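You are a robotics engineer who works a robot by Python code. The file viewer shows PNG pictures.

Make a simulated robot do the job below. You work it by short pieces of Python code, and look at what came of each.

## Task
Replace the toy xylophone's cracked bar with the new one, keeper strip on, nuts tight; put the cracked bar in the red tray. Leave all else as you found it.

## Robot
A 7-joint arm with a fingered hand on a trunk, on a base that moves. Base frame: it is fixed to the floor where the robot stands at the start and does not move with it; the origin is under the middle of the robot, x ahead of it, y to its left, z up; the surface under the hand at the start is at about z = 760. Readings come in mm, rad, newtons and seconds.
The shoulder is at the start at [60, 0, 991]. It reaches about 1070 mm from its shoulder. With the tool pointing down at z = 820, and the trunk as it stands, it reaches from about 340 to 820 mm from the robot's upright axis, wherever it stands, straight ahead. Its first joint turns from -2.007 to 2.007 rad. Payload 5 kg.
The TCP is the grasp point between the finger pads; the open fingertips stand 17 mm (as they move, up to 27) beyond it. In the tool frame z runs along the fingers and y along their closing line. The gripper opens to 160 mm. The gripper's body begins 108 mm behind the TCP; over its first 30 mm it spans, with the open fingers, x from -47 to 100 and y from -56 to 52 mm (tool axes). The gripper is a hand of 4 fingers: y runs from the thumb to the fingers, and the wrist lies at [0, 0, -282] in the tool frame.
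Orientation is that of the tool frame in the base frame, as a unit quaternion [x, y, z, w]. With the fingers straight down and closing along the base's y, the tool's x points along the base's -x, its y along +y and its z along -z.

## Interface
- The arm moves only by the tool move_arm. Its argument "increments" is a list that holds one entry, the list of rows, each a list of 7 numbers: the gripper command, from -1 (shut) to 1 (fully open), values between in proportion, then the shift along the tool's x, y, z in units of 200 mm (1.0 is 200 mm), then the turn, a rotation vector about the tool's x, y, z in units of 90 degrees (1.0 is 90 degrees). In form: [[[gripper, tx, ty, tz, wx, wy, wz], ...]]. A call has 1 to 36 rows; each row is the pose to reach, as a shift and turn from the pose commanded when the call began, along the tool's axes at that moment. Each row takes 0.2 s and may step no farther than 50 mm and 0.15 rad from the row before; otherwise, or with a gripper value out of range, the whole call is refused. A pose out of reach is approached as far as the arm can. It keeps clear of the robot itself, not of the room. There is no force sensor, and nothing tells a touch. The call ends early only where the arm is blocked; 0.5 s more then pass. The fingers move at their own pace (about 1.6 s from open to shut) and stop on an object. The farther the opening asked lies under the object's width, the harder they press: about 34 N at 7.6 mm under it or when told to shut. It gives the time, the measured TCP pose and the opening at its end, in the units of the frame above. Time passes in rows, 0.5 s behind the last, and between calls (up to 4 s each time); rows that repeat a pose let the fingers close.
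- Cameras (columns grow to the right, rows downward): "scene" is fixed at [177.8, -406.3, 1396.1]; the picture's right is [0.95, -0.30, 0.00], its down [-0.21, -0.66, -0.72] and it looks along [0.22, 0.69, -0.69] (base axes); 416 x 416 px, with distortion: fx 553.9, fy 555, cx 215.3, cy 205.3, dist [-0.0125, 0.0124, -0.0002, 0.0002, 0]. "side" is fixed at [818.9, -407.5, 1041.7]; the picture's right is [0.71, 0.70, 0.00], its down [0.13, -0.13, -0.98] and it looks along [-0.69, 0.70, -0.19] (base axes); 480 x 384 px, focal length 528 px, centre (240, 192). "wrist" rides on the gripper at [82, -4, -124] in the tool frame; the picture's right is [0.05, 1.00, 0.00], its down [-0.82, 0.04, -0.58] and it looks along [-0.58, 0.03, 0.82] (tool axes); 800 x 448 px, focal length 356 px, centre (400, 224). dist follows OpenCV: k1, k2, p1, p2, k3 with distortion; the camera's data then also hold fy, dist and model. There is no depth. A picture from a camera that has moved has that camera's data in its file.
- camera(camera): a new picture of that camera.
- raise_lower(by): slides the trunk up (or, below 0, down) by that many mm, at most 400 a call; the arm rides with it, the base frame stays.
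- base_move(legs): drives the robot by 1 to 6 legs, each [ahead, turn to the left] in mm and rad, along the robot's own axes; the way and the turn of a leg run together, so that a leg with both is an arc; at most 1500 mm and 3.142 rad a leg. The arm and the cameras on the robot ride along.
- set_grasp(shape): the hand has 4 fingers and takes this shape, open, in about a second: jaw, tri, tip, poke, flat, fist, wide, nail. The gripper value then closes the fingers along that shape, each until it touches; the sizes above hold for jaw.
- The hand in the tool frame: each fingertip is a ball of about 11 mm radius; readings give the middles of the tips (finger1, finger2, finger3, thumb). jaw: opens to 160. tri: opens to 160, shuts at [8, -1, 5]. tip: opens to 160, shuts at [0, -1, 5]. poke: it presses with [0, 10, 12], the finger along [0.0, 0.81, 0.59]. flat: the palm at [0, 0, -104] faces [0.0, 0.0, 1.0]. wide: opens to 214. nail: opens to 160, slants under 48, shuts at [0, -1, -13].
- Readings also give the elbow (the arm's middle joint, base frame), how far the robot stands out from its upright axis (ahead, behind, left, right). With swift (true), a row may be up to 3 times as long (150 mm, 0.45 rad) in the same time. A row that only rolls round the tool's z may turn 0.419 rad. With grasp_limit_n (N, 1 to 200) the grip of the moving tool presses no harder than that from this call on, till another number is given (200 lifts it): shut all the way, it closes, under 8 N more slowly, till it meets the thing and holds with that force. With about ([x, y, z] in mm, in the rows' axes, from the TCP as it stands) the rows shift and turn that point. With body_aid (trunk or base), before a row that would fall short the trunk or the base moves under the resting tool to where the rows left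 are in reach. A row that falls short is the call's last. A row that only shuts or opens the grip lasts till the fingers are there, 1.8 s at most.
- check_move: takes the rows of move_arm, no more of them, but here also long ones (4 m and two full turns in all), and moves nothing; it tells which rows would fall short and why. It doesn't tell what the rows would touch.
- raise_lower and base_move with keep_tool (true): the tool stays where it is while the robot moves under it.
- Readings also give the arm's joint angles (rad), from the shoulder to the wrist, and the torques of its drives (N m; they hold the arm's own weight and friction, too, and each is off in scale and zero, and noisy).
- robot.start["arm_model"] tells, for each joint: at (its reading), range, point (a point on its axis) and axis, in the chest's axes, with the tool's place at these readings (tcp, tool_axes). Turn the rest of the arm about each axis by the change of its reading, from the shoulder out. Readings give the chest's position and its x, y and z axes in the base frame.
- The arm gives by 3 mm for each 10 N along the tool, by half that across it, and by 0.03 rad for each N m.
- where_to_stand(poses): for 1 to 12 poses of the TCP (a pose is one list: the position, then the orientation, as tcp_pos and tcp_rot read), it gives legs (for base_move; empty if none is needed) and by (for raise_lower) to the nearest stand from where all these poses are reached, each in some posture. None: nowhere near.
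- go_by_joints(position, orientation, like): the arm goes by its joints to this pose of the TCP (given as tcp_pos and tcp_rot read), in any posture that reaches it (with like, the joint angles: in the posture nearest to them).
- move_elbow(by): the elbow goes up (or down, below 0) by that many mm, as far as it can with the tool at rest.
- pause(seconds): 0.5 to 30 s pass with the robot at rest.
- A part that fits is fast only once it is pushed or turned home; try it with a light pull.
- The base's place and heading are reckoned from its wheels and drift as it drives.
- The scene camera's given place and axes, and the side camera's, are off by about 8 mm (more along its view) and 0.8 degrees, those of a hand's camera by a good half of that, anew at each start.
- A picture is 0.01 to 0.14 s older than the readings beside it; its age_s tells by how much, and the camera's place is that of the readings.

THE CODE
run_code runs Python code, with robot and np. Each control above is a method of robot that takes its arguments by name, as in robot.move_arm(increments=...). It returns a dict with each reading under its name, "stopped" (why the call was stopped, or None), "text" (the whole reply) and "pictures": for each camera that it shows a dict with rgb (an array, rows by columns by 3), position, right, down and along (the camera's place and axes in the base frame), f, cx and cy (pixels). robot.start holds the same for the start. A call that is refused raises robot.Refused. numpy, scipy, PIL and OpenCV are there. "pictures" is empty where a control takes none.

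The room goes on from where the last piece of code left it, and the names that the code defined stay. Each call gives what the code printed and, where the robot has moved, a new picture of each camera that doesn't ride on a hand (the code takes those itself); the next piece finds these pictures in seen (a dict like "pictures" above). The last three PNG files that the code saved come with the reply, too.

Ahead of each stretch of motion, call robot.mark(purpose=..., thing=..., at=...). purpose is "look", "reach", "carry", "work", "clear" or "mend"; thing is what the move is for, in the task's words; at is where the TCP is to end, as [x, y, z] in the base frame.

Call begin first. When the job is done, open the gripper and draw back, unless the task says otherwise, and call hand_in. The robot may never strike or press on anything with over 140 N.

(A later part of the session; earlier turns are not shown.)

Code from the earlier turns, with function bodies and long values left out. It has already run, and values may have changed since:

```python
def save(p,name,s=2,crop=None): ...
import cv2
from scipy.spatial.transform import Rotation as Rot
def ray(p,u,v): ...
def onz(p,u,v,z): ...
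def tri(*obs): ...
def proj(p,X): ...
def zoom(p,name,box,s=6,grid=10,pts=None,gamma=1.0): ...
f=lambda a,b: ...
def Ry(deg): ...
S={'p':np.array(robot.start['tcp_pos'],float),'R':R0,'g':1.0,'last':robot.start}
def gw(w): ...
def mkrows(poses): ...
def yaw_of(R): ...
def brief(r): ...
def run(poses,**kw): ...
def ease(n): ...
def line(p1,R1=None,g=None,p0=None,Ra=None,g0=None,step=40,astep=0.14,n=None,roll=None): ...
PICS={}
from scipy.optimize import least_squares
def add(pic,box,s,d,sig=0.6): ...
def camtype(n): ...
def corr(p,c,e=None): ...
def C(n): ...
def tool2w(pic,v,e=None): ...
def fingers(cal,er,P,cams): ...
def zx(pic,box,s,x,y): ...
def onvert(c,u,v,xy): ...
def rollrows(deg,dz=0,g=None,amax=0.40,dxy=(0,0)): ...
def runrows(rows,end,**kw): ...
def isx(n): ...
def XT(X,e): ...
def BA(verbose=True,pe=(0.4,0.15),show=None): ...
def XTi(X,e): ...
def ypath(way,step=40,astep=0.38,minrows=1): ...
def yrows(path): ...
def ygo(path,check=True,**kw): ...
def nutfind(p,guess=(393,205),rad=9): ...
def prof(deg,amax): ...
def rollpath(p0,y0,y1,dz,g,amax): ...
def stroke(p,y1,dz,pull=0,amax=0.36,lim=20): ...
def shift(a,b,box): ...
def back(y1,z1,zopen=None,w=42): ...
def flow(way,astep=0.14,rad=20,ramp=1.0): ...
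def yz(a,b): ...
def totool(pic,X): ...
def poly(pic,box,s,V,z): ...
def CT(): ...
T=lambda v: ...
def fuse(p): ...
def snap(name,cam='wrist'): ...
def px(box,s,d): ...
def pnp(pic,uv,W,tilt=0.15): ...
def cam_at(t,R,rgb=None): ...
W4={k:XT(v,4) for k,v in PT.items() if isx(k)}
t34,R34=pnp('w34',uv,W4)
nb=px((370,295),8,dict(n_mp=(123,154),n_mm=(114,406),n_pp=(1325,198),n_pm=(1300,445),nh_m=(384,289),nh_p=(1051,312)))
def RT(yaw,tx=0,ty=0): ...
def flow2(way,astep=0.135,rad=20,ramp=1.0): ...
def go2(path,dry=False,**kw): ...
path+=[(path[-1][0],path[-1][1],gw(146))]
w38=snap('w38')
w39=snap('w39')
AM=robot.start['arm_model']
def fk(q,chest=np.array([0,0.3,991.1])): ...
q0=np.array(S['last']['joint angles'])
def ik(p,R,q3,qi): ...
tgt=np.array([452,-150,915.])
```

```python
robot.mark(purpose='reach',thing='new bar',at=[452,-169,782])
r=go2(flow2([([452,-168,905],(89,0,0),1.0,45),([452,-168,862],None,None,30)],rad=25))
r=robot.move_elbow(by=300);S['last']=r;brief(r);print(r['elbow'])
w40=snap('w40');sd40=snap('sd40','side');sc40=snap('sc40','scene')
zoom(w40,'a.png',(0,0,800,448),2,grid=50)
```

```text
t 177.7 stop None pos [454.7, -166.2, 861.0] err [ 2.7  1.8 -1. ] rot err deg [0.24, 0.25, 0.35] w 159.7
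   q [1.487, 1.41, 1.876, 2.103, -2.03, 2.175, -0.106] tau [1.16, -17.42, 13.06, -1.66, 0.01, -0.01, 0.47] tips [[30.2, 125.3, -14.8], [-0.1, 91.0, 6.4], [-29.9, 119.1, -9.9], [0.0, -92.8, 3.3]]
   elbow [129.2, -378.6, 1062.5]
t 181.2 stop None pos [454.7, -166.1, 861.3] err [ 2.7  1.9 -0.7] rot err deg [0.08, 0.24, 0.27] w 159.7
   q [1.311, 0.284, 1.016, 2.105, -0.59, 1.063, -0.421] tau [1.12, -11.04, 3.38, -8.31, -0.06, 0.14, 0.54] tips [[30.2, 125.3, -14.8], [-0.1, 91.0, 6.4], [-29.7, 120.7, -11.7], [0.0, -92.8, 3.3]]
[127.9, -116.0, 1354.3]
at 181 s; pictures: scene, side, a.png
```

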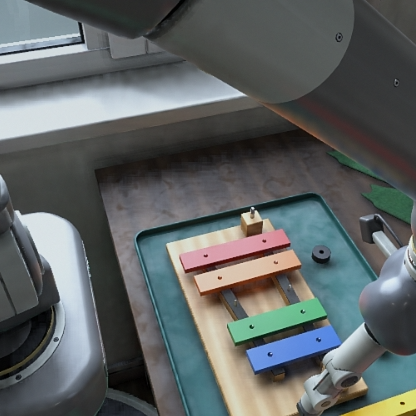

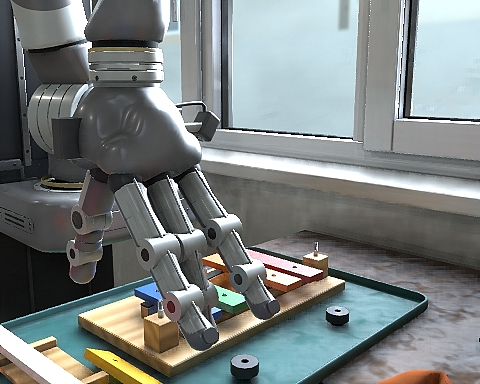

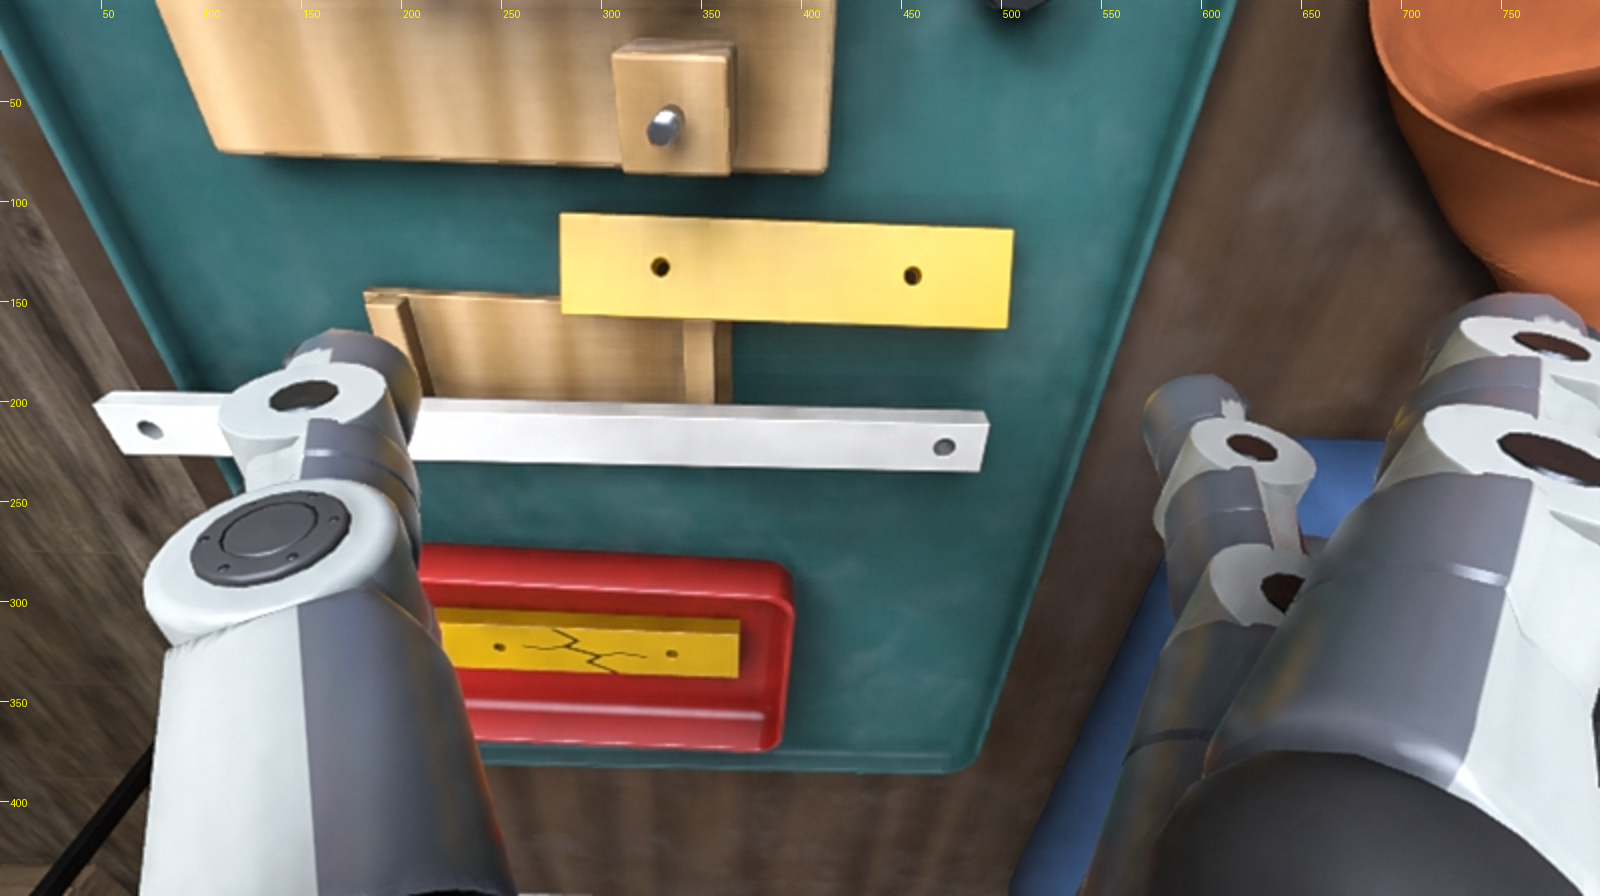

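```python
zoom(w40,'a.png',(265,0,425,175),7);zoom(w40,'b.png',(400,90,530,245),7);zoom(sd40,'c.png',(60,325,180,384),12)
```

```text
at 181 s; pictures: a.png, b.png, c.png
```

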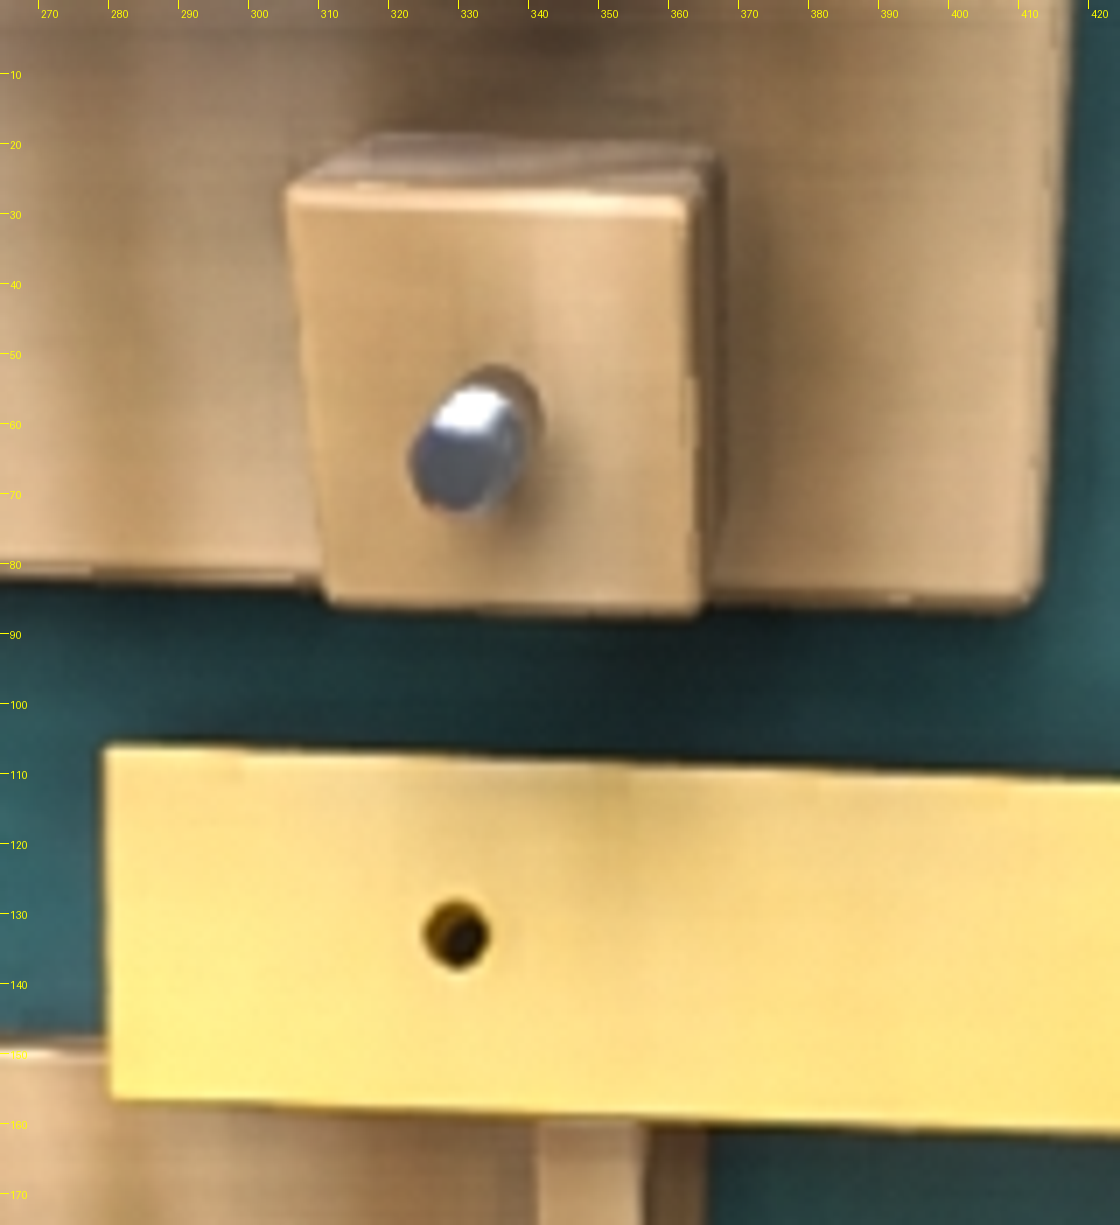

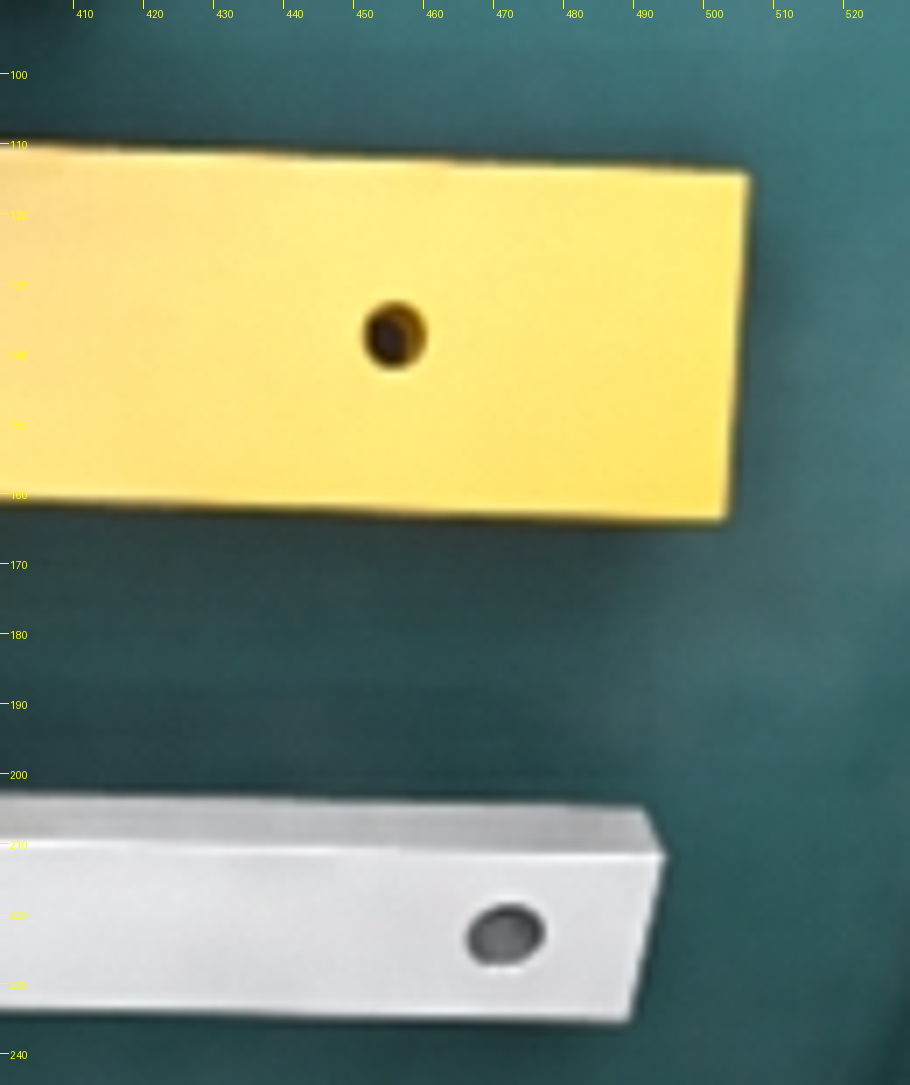

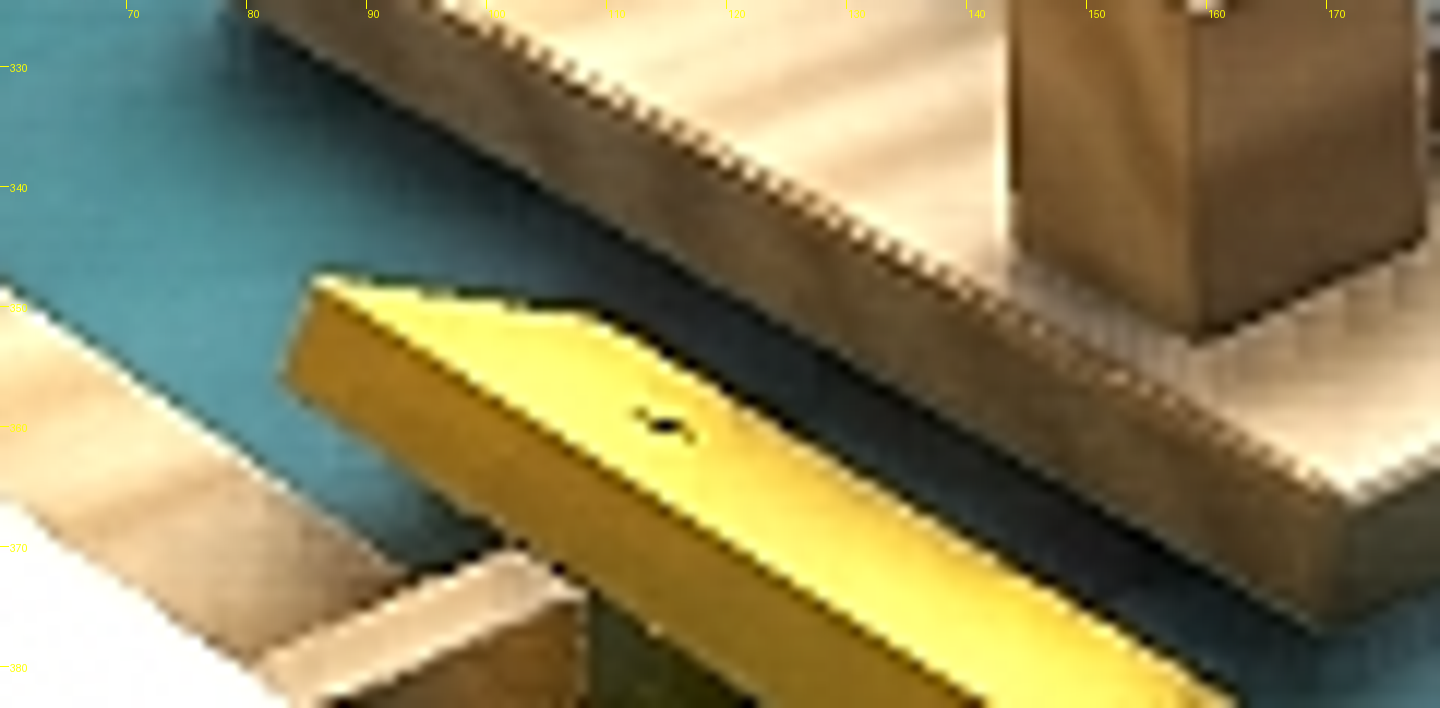

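```python
W4['studN']=np.r_[W4['nutN'][:2],830.0];W4['studNb']=np.r_[W4['nutN'][:2],811.0]
uv={**px((265,0),7,dict(base_pm=(1040,603),studN=(455,466),studNb=(494,414))),**px((0,0),2,dict(base_mm=(216,151)))}
t40,R40=pnp('w40',uv,W4,tilt=0.2)
c40=cam_at(t40,R40)
BL,BW,BH=137.6,29.9,38.6
BM=dict(n_mm=[-BL/2,-BW/2,0],n_mp=[-BL/2,BW/2,0],n_pm=[BL/2,-BW/2,0],n_pp=[BL/2,BW/2,0],nh_m=[-BH,0,0],nh_p=[BH,0,0],b_mm=[-BL/2,-BW/2,-8],b_pm=[BL/2,-BW/2,-8],b_mp=[-BL/2,BW/2,-8],b_pp=[BL/2,BW/2,-8])
def fitbar(views,x0,M=BM):
    def res(x):
        R=Rot.from_euler('xyz',x[3:],degrees=True)
        return np.concatenate([(proj(c,x[:3]+R.apply(M[k]))-np.array(v))/sg for c,uv,sg in views for k,v in uv.items()])
    s=least_squares(res,x0,loss='soft_l1',f_scale=2)
    sd=np.sqrt(np.diag(np.linalg.inv(s.jac.T@s.jac)))
    print('bar',np.round(s.x,2).tolist(),'sd',np.round(sd,2).tolist(),'rms',round(float(np.sqrt((res(s.x)**2).mean())),2));return s.x
u40={**px((265,0),7,dict(n_mp=(103,745),n_mm=(110,1098),nh_m=(457,935))),**px((400,90),7,dict(n_pp=(751,173),n_pm=(728,521),nh_p=(394,335)))}
usd=px((60,325),12,dict(n_mm=(318,277),n_mp=(598,315),b_mm=(279,383),nh_m=(664,425)))
xb=fitbar([(c40,u40,0.5),(cam_at(t34,R34),nb,0.7),(C('sd40'),usd,0.8)],[452,-164,778.4,-30,0,1])
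print(PICS['w40']['tcp'])
print('strip holes',onz(c40,*px((400,90),7,dict(a=(506,935)))['a'],785),onz(c40,*px((0,0),2,dict(a=(150,429)))['a'],785))
```

```text
pnp t [452.23, -165.85, 860.31] t-cmd [0.23, 2.15, -1.69] rot-cmd deg [0.39, -0.02, -0.37] rms px 0.52
bar [451.41, -164.49, 778.11, -27.19, -0.2, 1.49] sd [0.15, 0.16, 0.27, 1.15, 0.29, 0.16] rms 0.65
[ 453.5 -166.8  861.3]
strip holes [ 508.8 -221.6  785. ] [ 240.  -229.8  785. ]
at 181 s; pictures: none, as the robot has not moved
```

```python
path=flow2([([451.2,-172,805],(88.2,0,0),gw(156),22),([451.2,-172,784.2],None,gw(152),9)])
r=go2(path)
w41=snap('w41')
zoom(w41,'a.png',(0,0,800,448),2,grid=50);zoom(snap('sd41','side'),'b.png',(0,260,240,384),6)
```

```text
t 182.8 stop None pos [451.4, -171.7, 783.2] err [ 0.2  0.3 -1. ] rot err deg [-0.24, 0.08, 0.02] w 151.4
   q [1.178, 0.435, 0.873, 2.169, -0.719, 0.864, -0.237] tau [0.2, -13.73, 3.89, -6.55, -0.06, -0.04, 0.54] tips [[29.8, 117.4, -8.1], [0.3, 86.9, 6.3], [-30.5, 122.0, -13.1], [0.0, -88.1, 4.8]]
   elbow [158.6, -160.5, 1331.9]
at 183 s; pictures: scene, side, a.png, b.png
```

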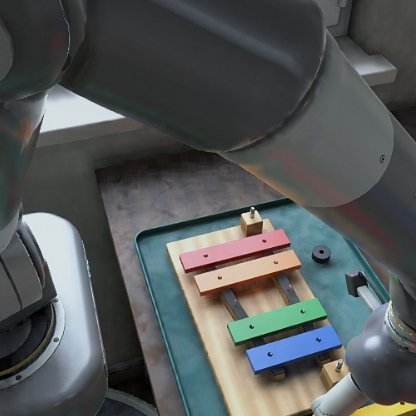

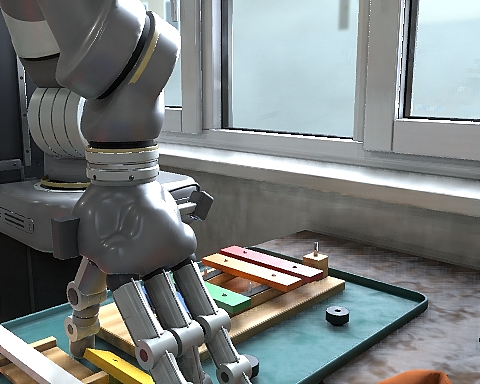

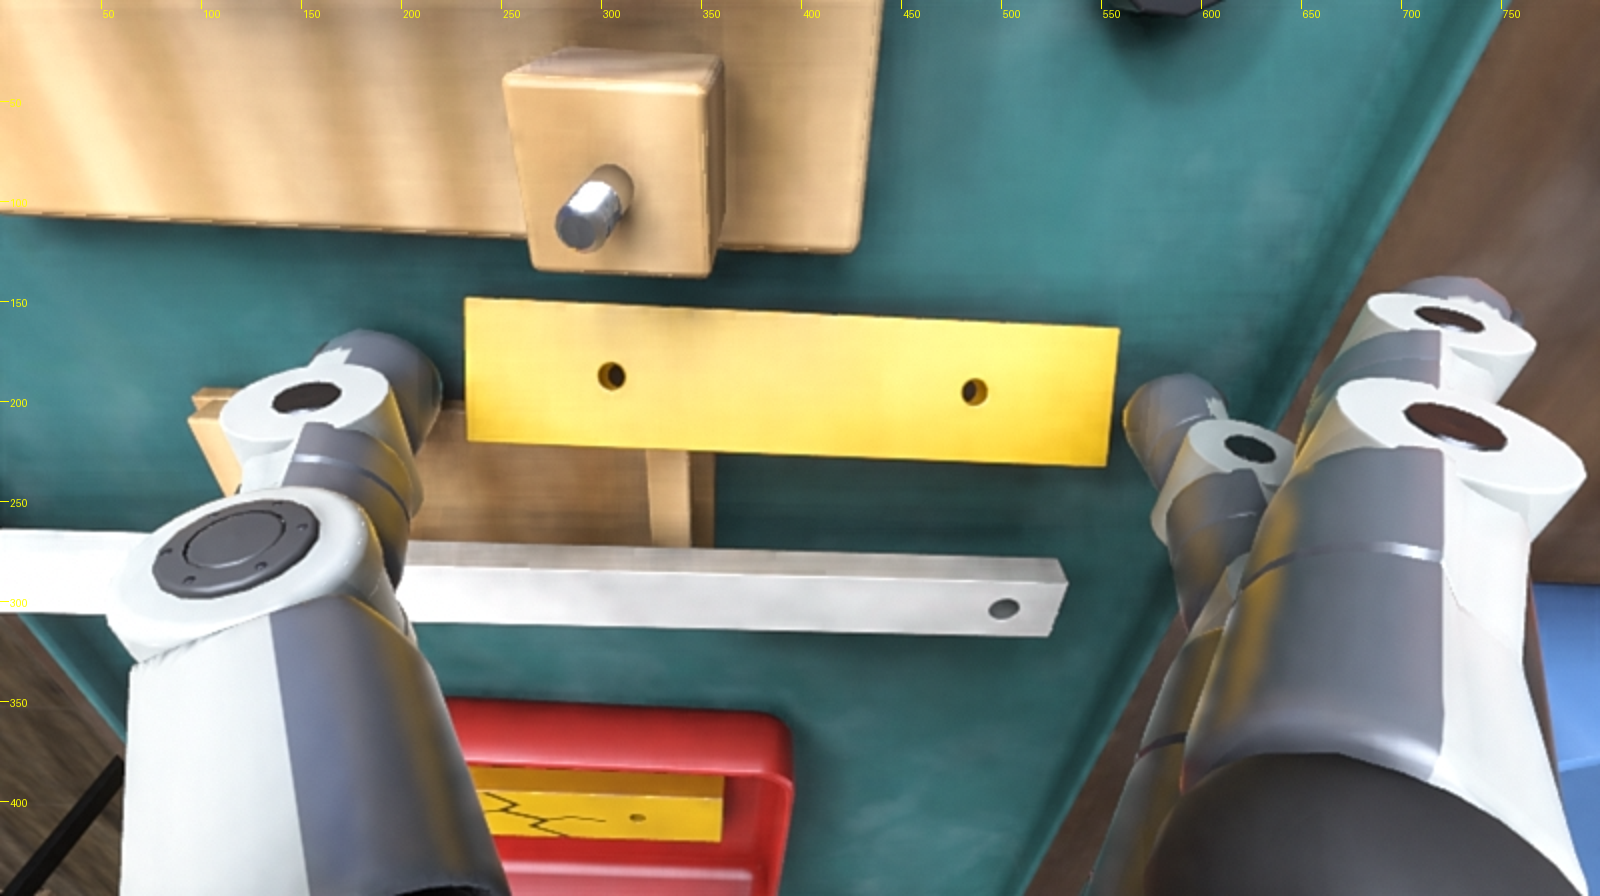

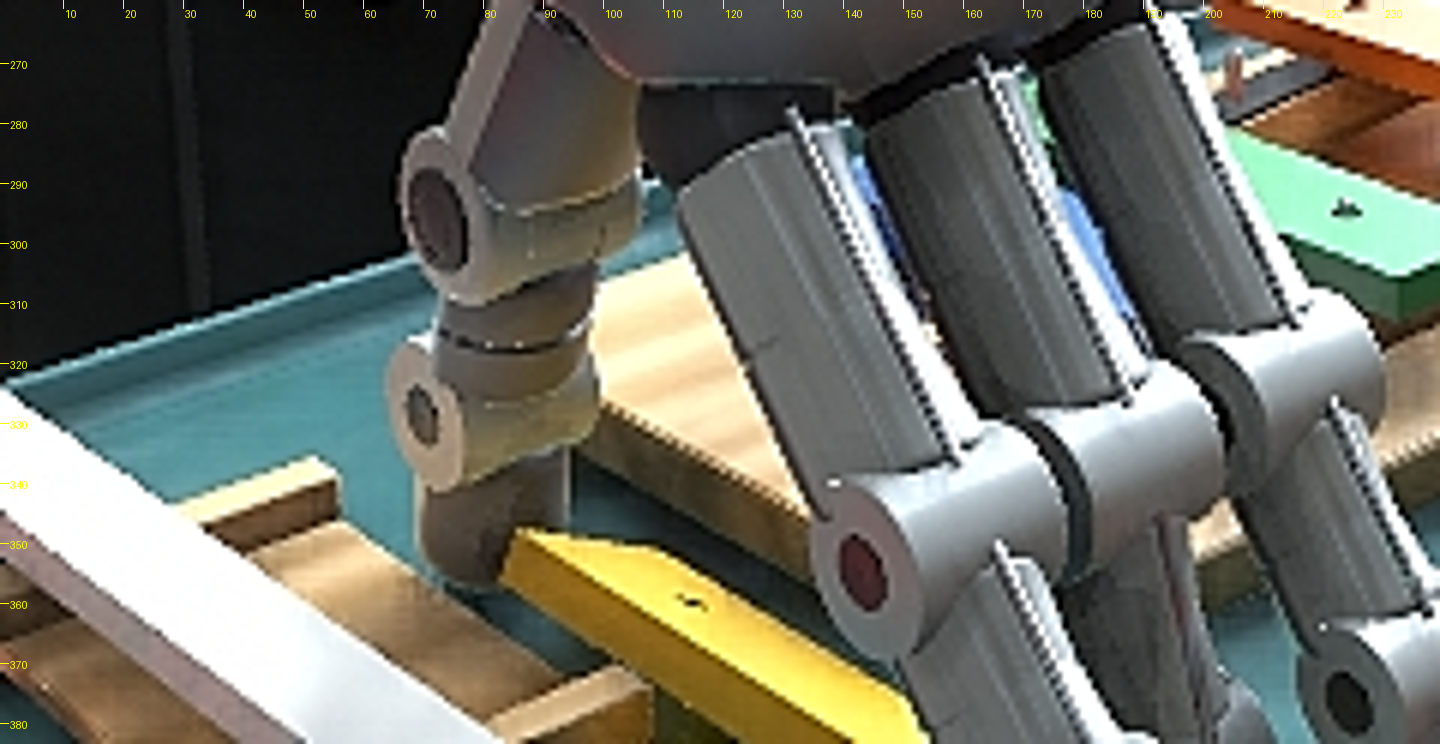

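```python
def quad(p,guess,R=4,frac=(0.1,0.9),n=25,skip=None):
    """refine a bright yellow quadrilateral's corners by edge fits; guess in order round the outline"""
    from scipy.ndimage import map_coordinates,gaussian_filter
    a=p['rgb'].astype(float);A=[gaussian_filter(a[...,i],0.6) for i in range(3)]
    G=np.array(guess,float);Ls=[]
    for i in range(4):
        a0,a1=G[i],G[(i+1)%4];d=(a1-a0)/np.linalg.norm(a1-a0);nn=np.array([-d[1],d[0]]);pts=[]
        for t in np.linspace(*frac,n):
            s=np.arange(-R,R+.01,.1);Q=a0+(a1-a0)*t+s[:,None]*nn
            v=np.array([map_coordinates(c,[Q[:,1],Q[:,0]],order=3) for c in A]);g=np.linalg.norm(np.gradient(v,axis=1),axis=0)
            pts.append(Q[np.argmax(g)])
        pts=np.array(pts,np.float32);l=cv2.fitLine(pts,cv2.DIST_HUBER,0.5,0.01,0.01).ravel();Ls.append(l)
    out=[]
    for i in range(4):
        l0,l1=Ls[i-1],Ls[i];t=np.linalg.solve(np.c_[l0[:2],-l1[:2]],l1[2:]-l0[2:]);out.append(l0[2:]+t[0]*l0[:2])
    return np.array(out)
def hole(p,g,R=10):
    a=p['rgb'].astype(float)[...,0];u0,v0=map(int,map(round,g));k=6
    W=cv2.resize(a[v0-R:v0+R+1,u0-R:u0+R+1],None,fx=k,fy=k,interpolation=cv2.INTER_CUBIC)
    bg=np.median(np.r_[W[0],W[-1]]);m=(W<bg*0.8).astype(np.uint8)
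    cs,_=cv2.findContours(m,cv2.RETR_EXTERNAL,cv2.CHAIN_APPROX_NONE);c=max(cs,key=len);(x,y),ax,_=cv2.fitEllipse(c)
    return np.array([u0-R+(x+.5)/k-.5,v0-R+(y+.5)/k-.5]),np.array(ax)/k
q=quad(w41,[(232,148.5),(559,163.5),(552.5,233),(233.5,220)]);print(q)
u41=dict(zip(['n_mp','n_pp','n_pm','n_mm'],q));u41['nh_m']=hole(w41,(305.5,187.5))[0];u41['nh_p']=hole(w41,(487,195.5))[0];print(u41['nh_m'],u41['nh_p'])
c41=cam_at(np.array([451.2,-171.7,783.2]),Ry(88.2))
xb=fitbar([(c41,u41,0.3)],[452,-164,778.4,-28,0,1])
Rb=Rot.from_euler('xyz',xb[3:],degrees=True)
for v in ([0,-80,4.5],[0,78,6.7]): print(Rb.inv().apply(np.array([451.2,-171.7,783.2])+Ry(88.2).apply(v)-xb[:3]))
```

```text
[[232.  148.2]
 [559.3 163.6]
 [552.5 233. ]
 [232.7 220. ]]
[305.4 187.6] [486.7 195.5]
bar [451.93, -165.67, 777.81, -28.55, -0.03, 1.71] sd [0.12, 0.08, 0.12, 0.54, 0.23, 0.14] rms 0.27
[-80.9  -5.8  -2.1]
[77.1 -4.5 -4. ]
at 183 s; pictures: none, as the robot has not moved
```

```python
path=[(S['p']+[0.5,0,0],(88.2,0,0),gw(148)),(S['p']+[0.5,0,0],(88.2,0,0),gw(131))]
r=go2(path)
robot.mark(purpose='carry',thing='new bar',at=[381,13,808])
r=go2(flow2([(S['p']+[0,0,14],None,None,7),(S['p']+[0,0,85],None,None,30)]))
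w42=snap('w42');sd42=snap('sd42','side');sc42=snap('sc42','scene')
zoom(w42,'a.png',(0,0,800,448),2,grid=50);zoom(sd42,'b.png',(0,220,280,384),5)
```

```text
t 183.9 stop None pos [452.6, -171.4, 784.3] err [0.9 0.6 0.1] rot err deg [-0.41, 0.07, 0.02] w 133.3
   q [1.18, 0.433, 0.873, 2.169, -0.717, 0.864, -0.237] tau [1.11, -13.73, 3.9, -5.71, 0.09, 0.28, 0.48] tips [[30.1, 123.8, -13.8], [0.3, 74.0, 7.4], [-29.4, 118.9, -10.3], [0.4, -78.2, 4.8]]
   elbow [158.6, -160.5, 1331.9]
t 185.6 stop None pos [453.4, -172.5, 868.7] err [ 1.7 -0.5 -0.5] rot err deg [0.08, 0.08, -0.31] w 131.0
   q [1.325, 0.267, 1.011, 2.098, -0.574, 1.073, -0.476] tau [0.29, -10.31, 2.54, -8.54, -0.07, 0.14, 0.54] tips [[30.1, 123.8, -13.8], [-0.3, 75.9, 7.2], [-29.9, 123.4, -13.3], [-0.5, -78.1, 4.2]]
   elbow [123.2, -109.1, 1360.2]
at 186 s; pictures: scene, side, a.png, b.png
```

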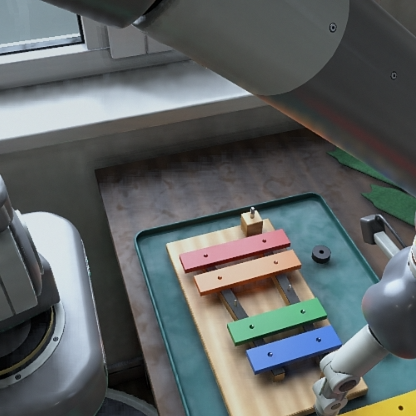

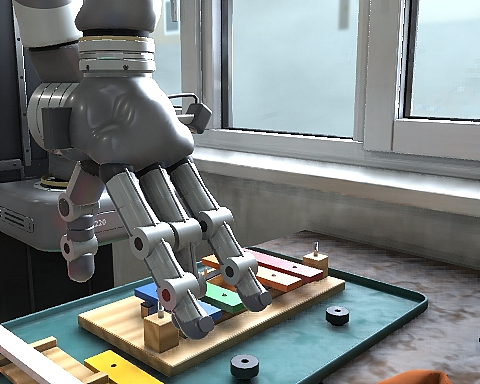

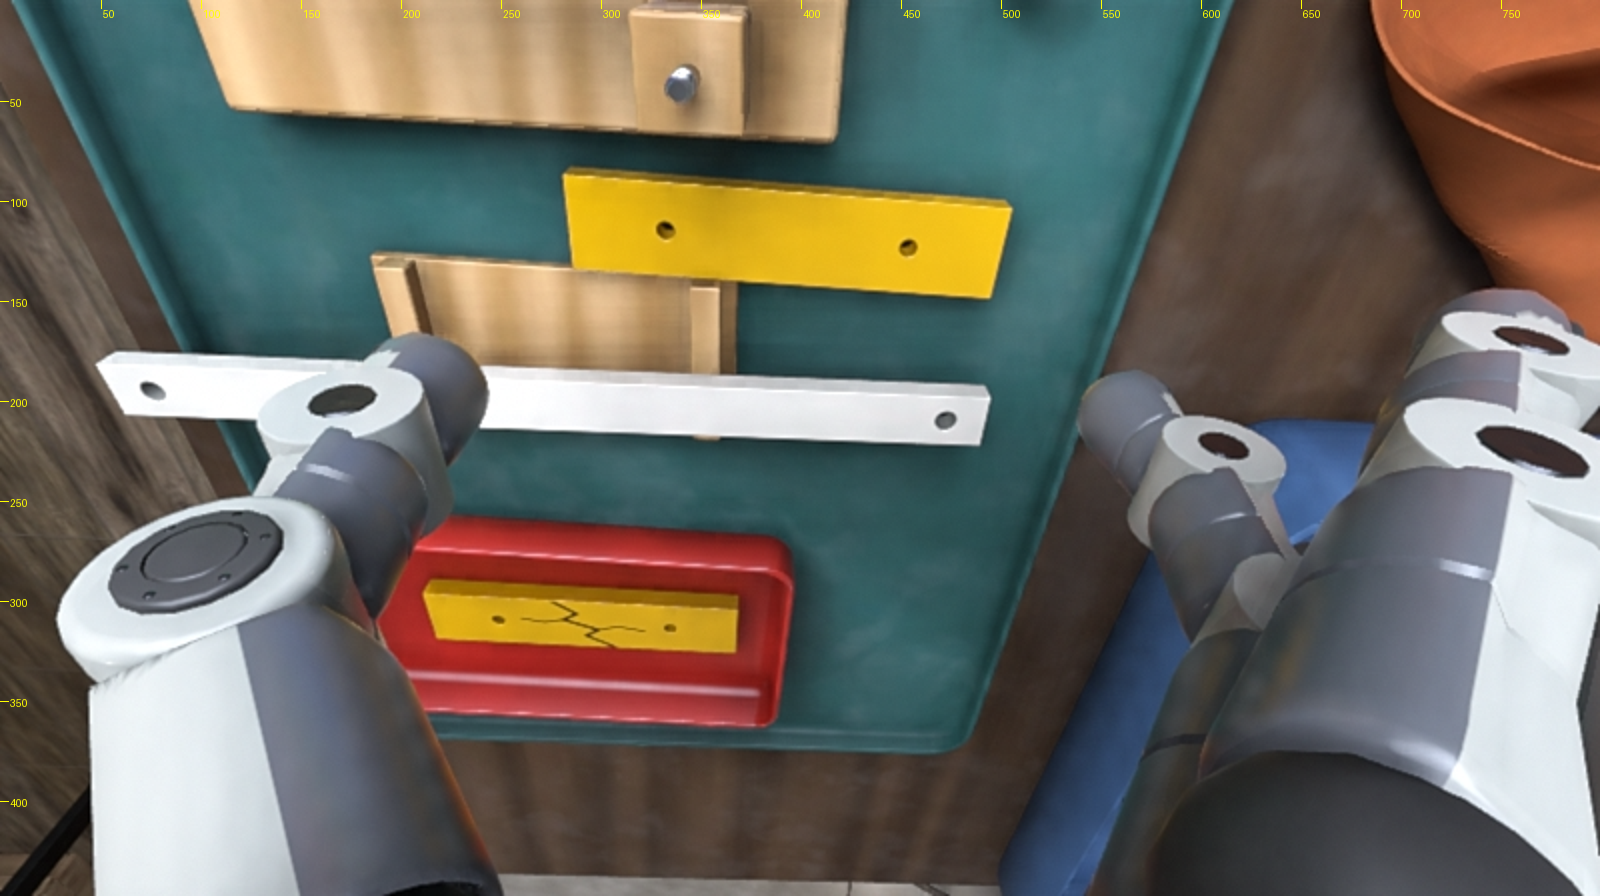

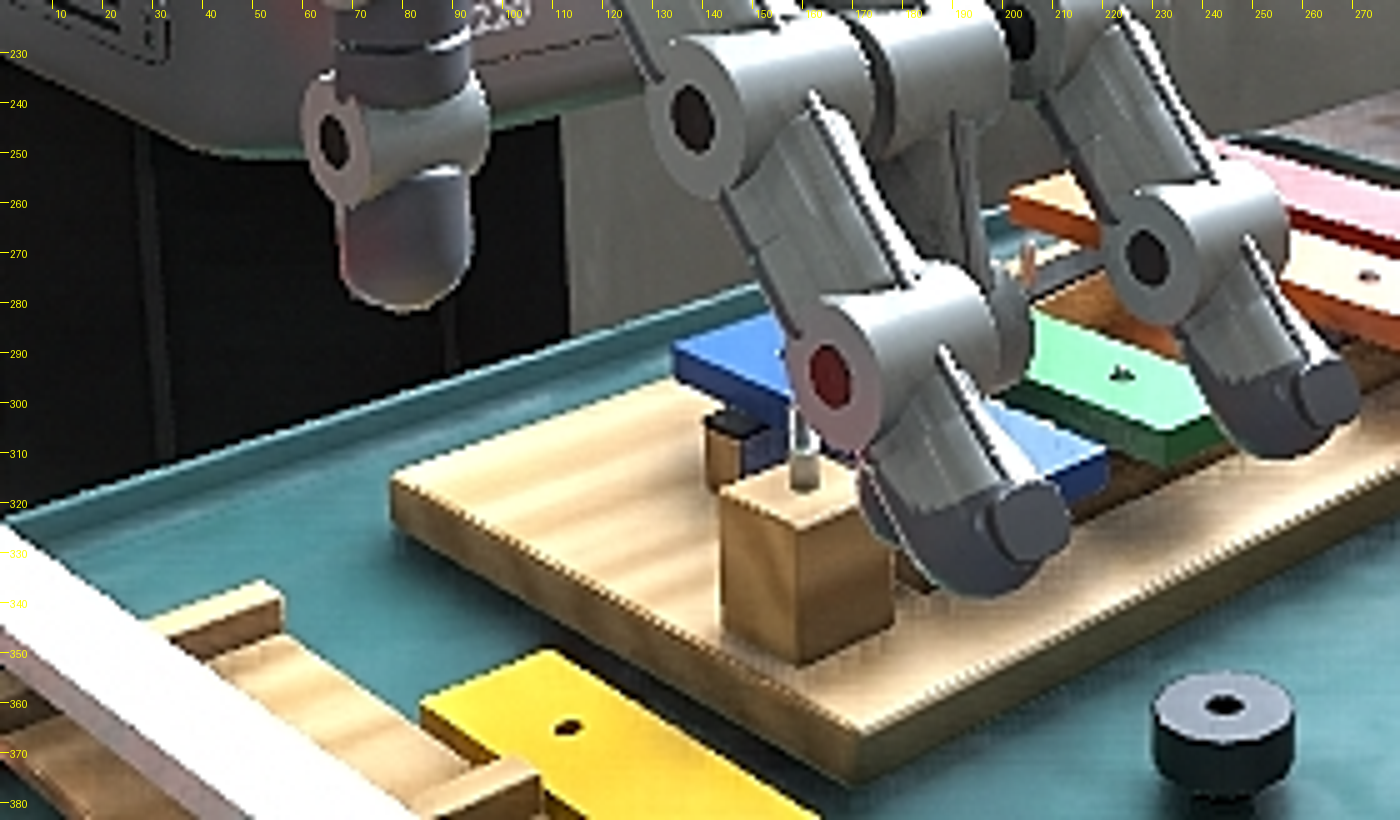

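```python
q=quad(w42,[(281.5,87),(505.5,103),(495,149),(285.8,132.8)],R=2);print(q)
u42=dict(zip(['n_mp','n_pp','n_pm','n_mm'],q));u42['nh_m']=hole(w42,(332,114.5),8)[0];u42['nh_p']=hole(w42,(453.5,123),8)[0]
usd=px((0,220),5,dict(n_mm=(420,698),n_mp=(550,648),nh_m=(568,727)))
xb=fitbar([(C('w42'),u42,0.4),(C('sd42'),usd,0.8)],[452,-164,771.4,0,0,0])
print(w42['tcp'],w42['cp'])
print([np.round(onz(C('w42'),*v,771.4),1).tolist() for v in u42.values()])
zoom(w42,'a.png',(265,60,525,165),5,pts=list(u42.values()))
```

```text
[[280.7  86.5]
 [505.8 103.6]
 [494.7 149. ]
 [286.  134. ]]
bar [451.05, -166.48, 772.37, -0.29, 0.14, 0.52] sd [0.16, 0.14, 0.33, 1.08, 0.44, 0.16] rms 0.41
[ 452.5 -172.4  868.8] [ 451.7 -172.   869.2]
[[381.8, -152.6, 771.4], [519.9, -151.1, 771.4], [520.3, -181.3, 771.4], [382.1, -182.4, 771.4], [412.4, -167.1, 771.4], [489.7, -166.2, 771.4]]
at 186 s; pictures: a.png
```

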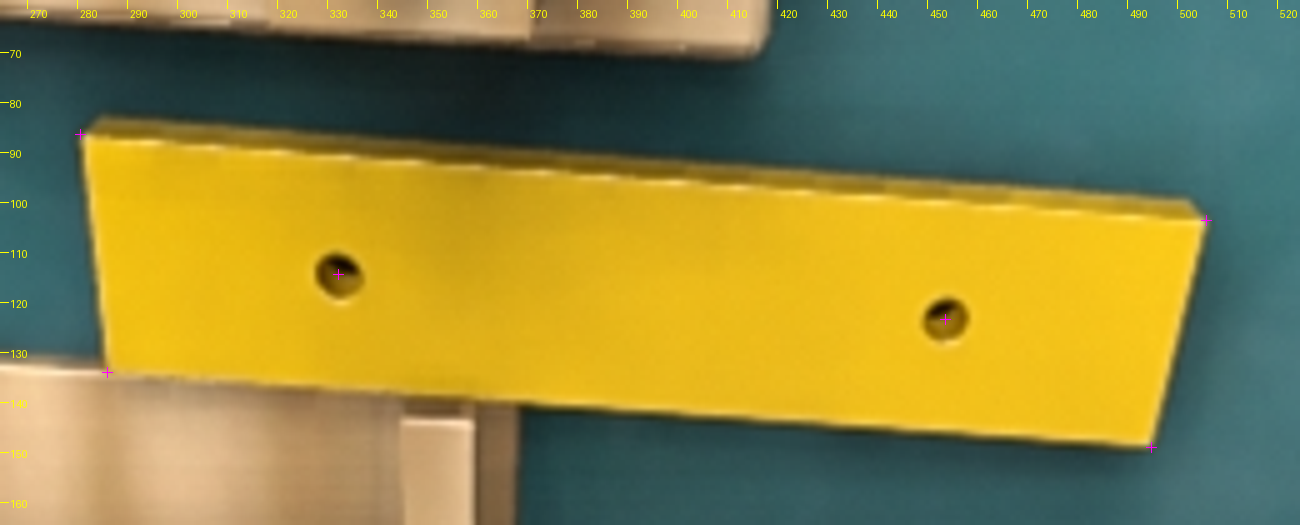

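```python
robot.mark(purpose='mend',thing='new bar',at=[451,-167,781])
r=go2(flow2([([450.8,-166.9,815],(89.3,0,0),gw(150),25),([450.8,-166.9,792],None,gw(149),14),([450.8,-166.9,780.8],None,gw(148),5)],rad=5))
w43=snap('w43')
zoom(w43,'a.png',(0,0,800,448),2,grid=50)
```

```text
t 187.5 stop None pos [450.4, -166.6, 780.6] err [-0.4  0.3 -0.2] rot err deg [-0.08, 0.08, -0.27] w 149.0
   q [1.169, 0.438, 0.873, 2.18, -0.728, 0.857, -0.199] tau [0.59, -14.65, 4.11, -6.34, -0.03, -0.12, 0.56] tips [[30.2, 124.4, -15.3], [0.3, 84.1, 6.1], [-29.9, 123.4, -13.3], [-0.6, -87.5, 5.2]]
   elbow [160.3, -163.3, 1331.8]
at 188 s; pictures: scene, side, a.png
```

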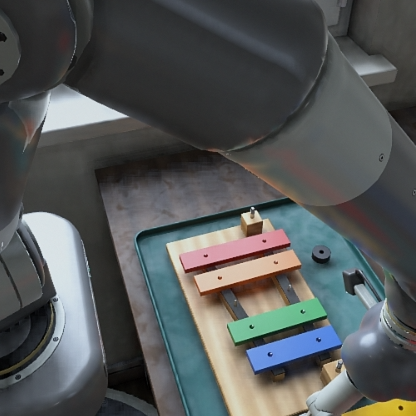

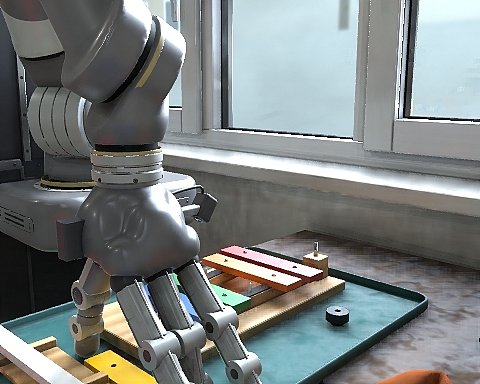

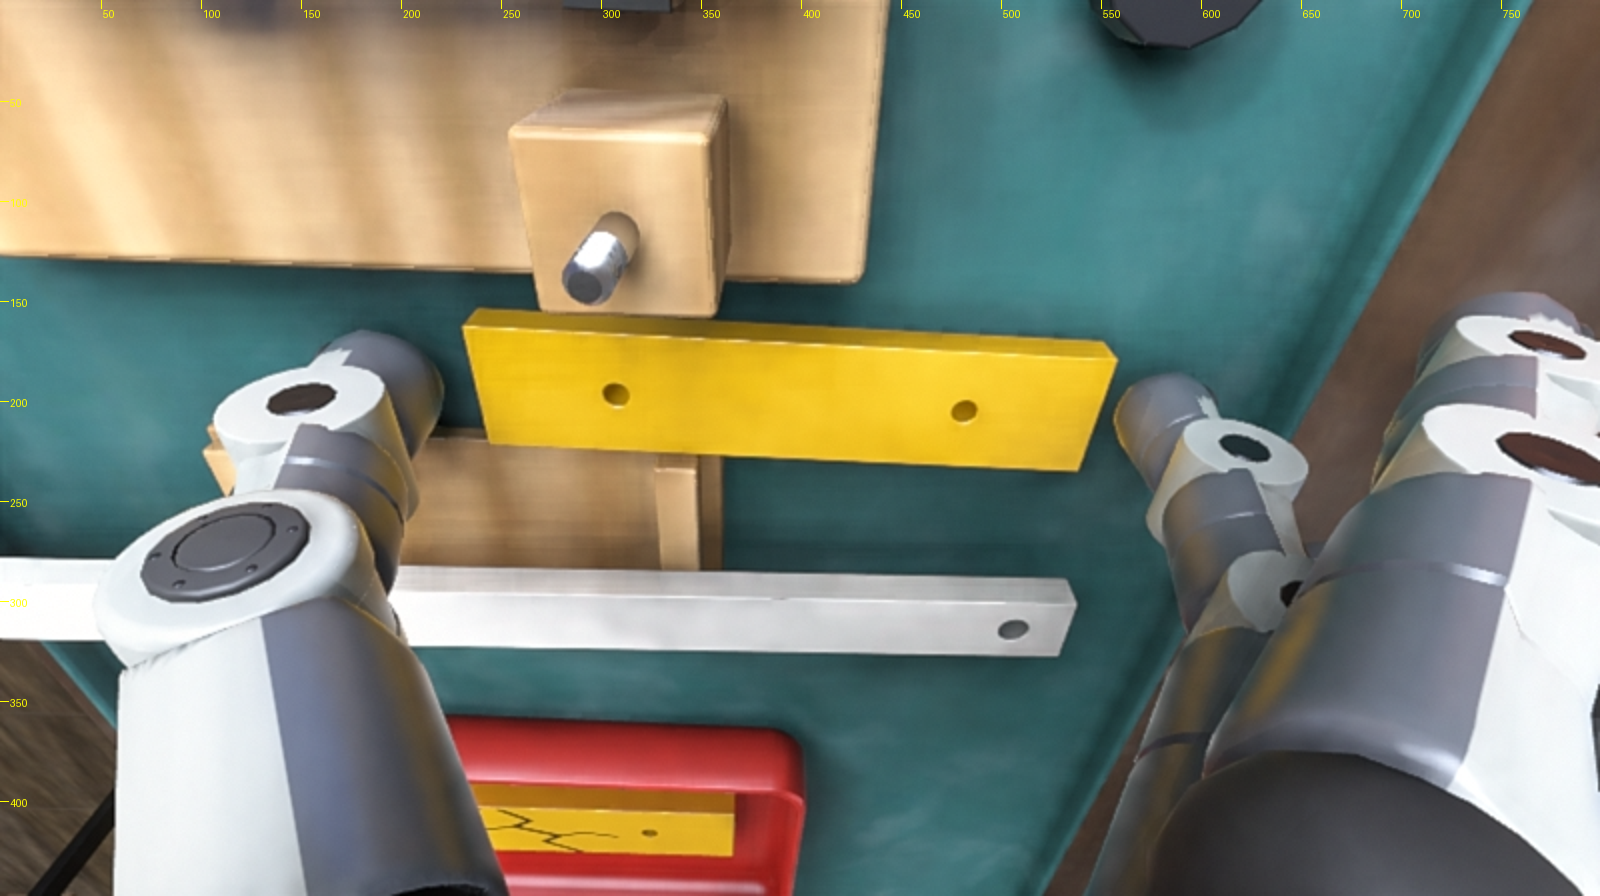

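```python
def barfit(p,g4,gh,x0,R=2):
    q=quad(p,g4,R=R,frac=(0.08,0.92));u=dict(zip(['n_mp','n_pp','n_pm','n_mm'],q));u['nh_m']=hole(p,gh[0])[0];u['nh_p']=hole(p,gh[1])[0]
    return u
u43=barfit(w43,[(231.5,163),(558.5,179),(539,235.3),(244.5,221)],[(307.5,197),(481.5,205)],None);print(u43)
c43=cam_at(S['p'],S['R'])
xb=fitbar([(c43,u43,0.3)],[451,-166,772,0,0,0]);print(xb[:3]-S['p'])
```

```text
{'n_mp': array([230.2, 162.1], dtype=float32), 'n_pp': array([558.7, 179.1], dtype=float32), 'n_pm': array([538.6, 235.3], dtype=float32), 'n_mm': array([244.2, 221.5], dtype=float32), 'nh_m': array([307.4, 196.6]), 'nh_p': array([481.7, 205. ])}
bar [451.35, -167.47, 772.37, -0.1, -0.26, 0.35] sd [0.12, 0.09, 0.12, 0.41, 0.24, 0.14] rms 0.45
[ 0.5 -0.6 -8.4]
at 188 s; pictures: none, as the robot has not moved
```

```python
o=(89.4,0,0);p=S['p']+[0.3,-0.4,-0.7]
r=go2([(p,o,gw(148)),(p,o,-1.0)],grasp_limit_n=12)
w44=snap('w44')
r=go2([(p+[0,0,d],o,-1.0) for d in (3,8,15)])
w45=snap('w45');sd45=snap('sd45','side')
zoom(w44,'a.png',(100,120,700,280),2.5);zoom(w45,'b.png',(100,120,700,280),2.5);zoom(sd45,'c.png',(0,260,240,384),5)
```

```text
t 188.4 stop None pos [453.0, -166.8, 780.3] err [1.9 0.5 0.2] rot err deg [-0.08, 0.08, 0.2] w 137.0
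   q [1.166, 0.44, 0.869, 2.176, -0.728, 0.855, -0.19] tau [0.87, -13.95, 3.92, -5.65, 0.06, 0.01, 0.51] tips [[30.2, 124.4, -15.3], [0.6, 78.6, 5.6], [-29.9, 123.4, -13.3], [-0.4, -81.1, 4.0]]
   elbow [159.1, -161.3, 1328.5]
t 189.5 stop None pos [451.8, -168.2, 793.8] err [ 0.7 -0.9 -1.3] rot err deg [0.08, 0.08, 0.11] w 115.5
   q [1.19, 0.41, 0.894, 2.168, -0.698, 0.89, -0.234] tau [0.9, -14.26, 4.2, -6.7, 0.07, 0.17, 0.46] tips [[29.4, 107.3, -1.7], [-0.5, 63.4, 8.9], [-29.6, 108.3, -2.2], [-0.1, -74.0, 4.8]]
   elbow [152.9, -153.8, 1338.8]
at 189 s; pictures: scene, side, a.png, b.png, c.png
```

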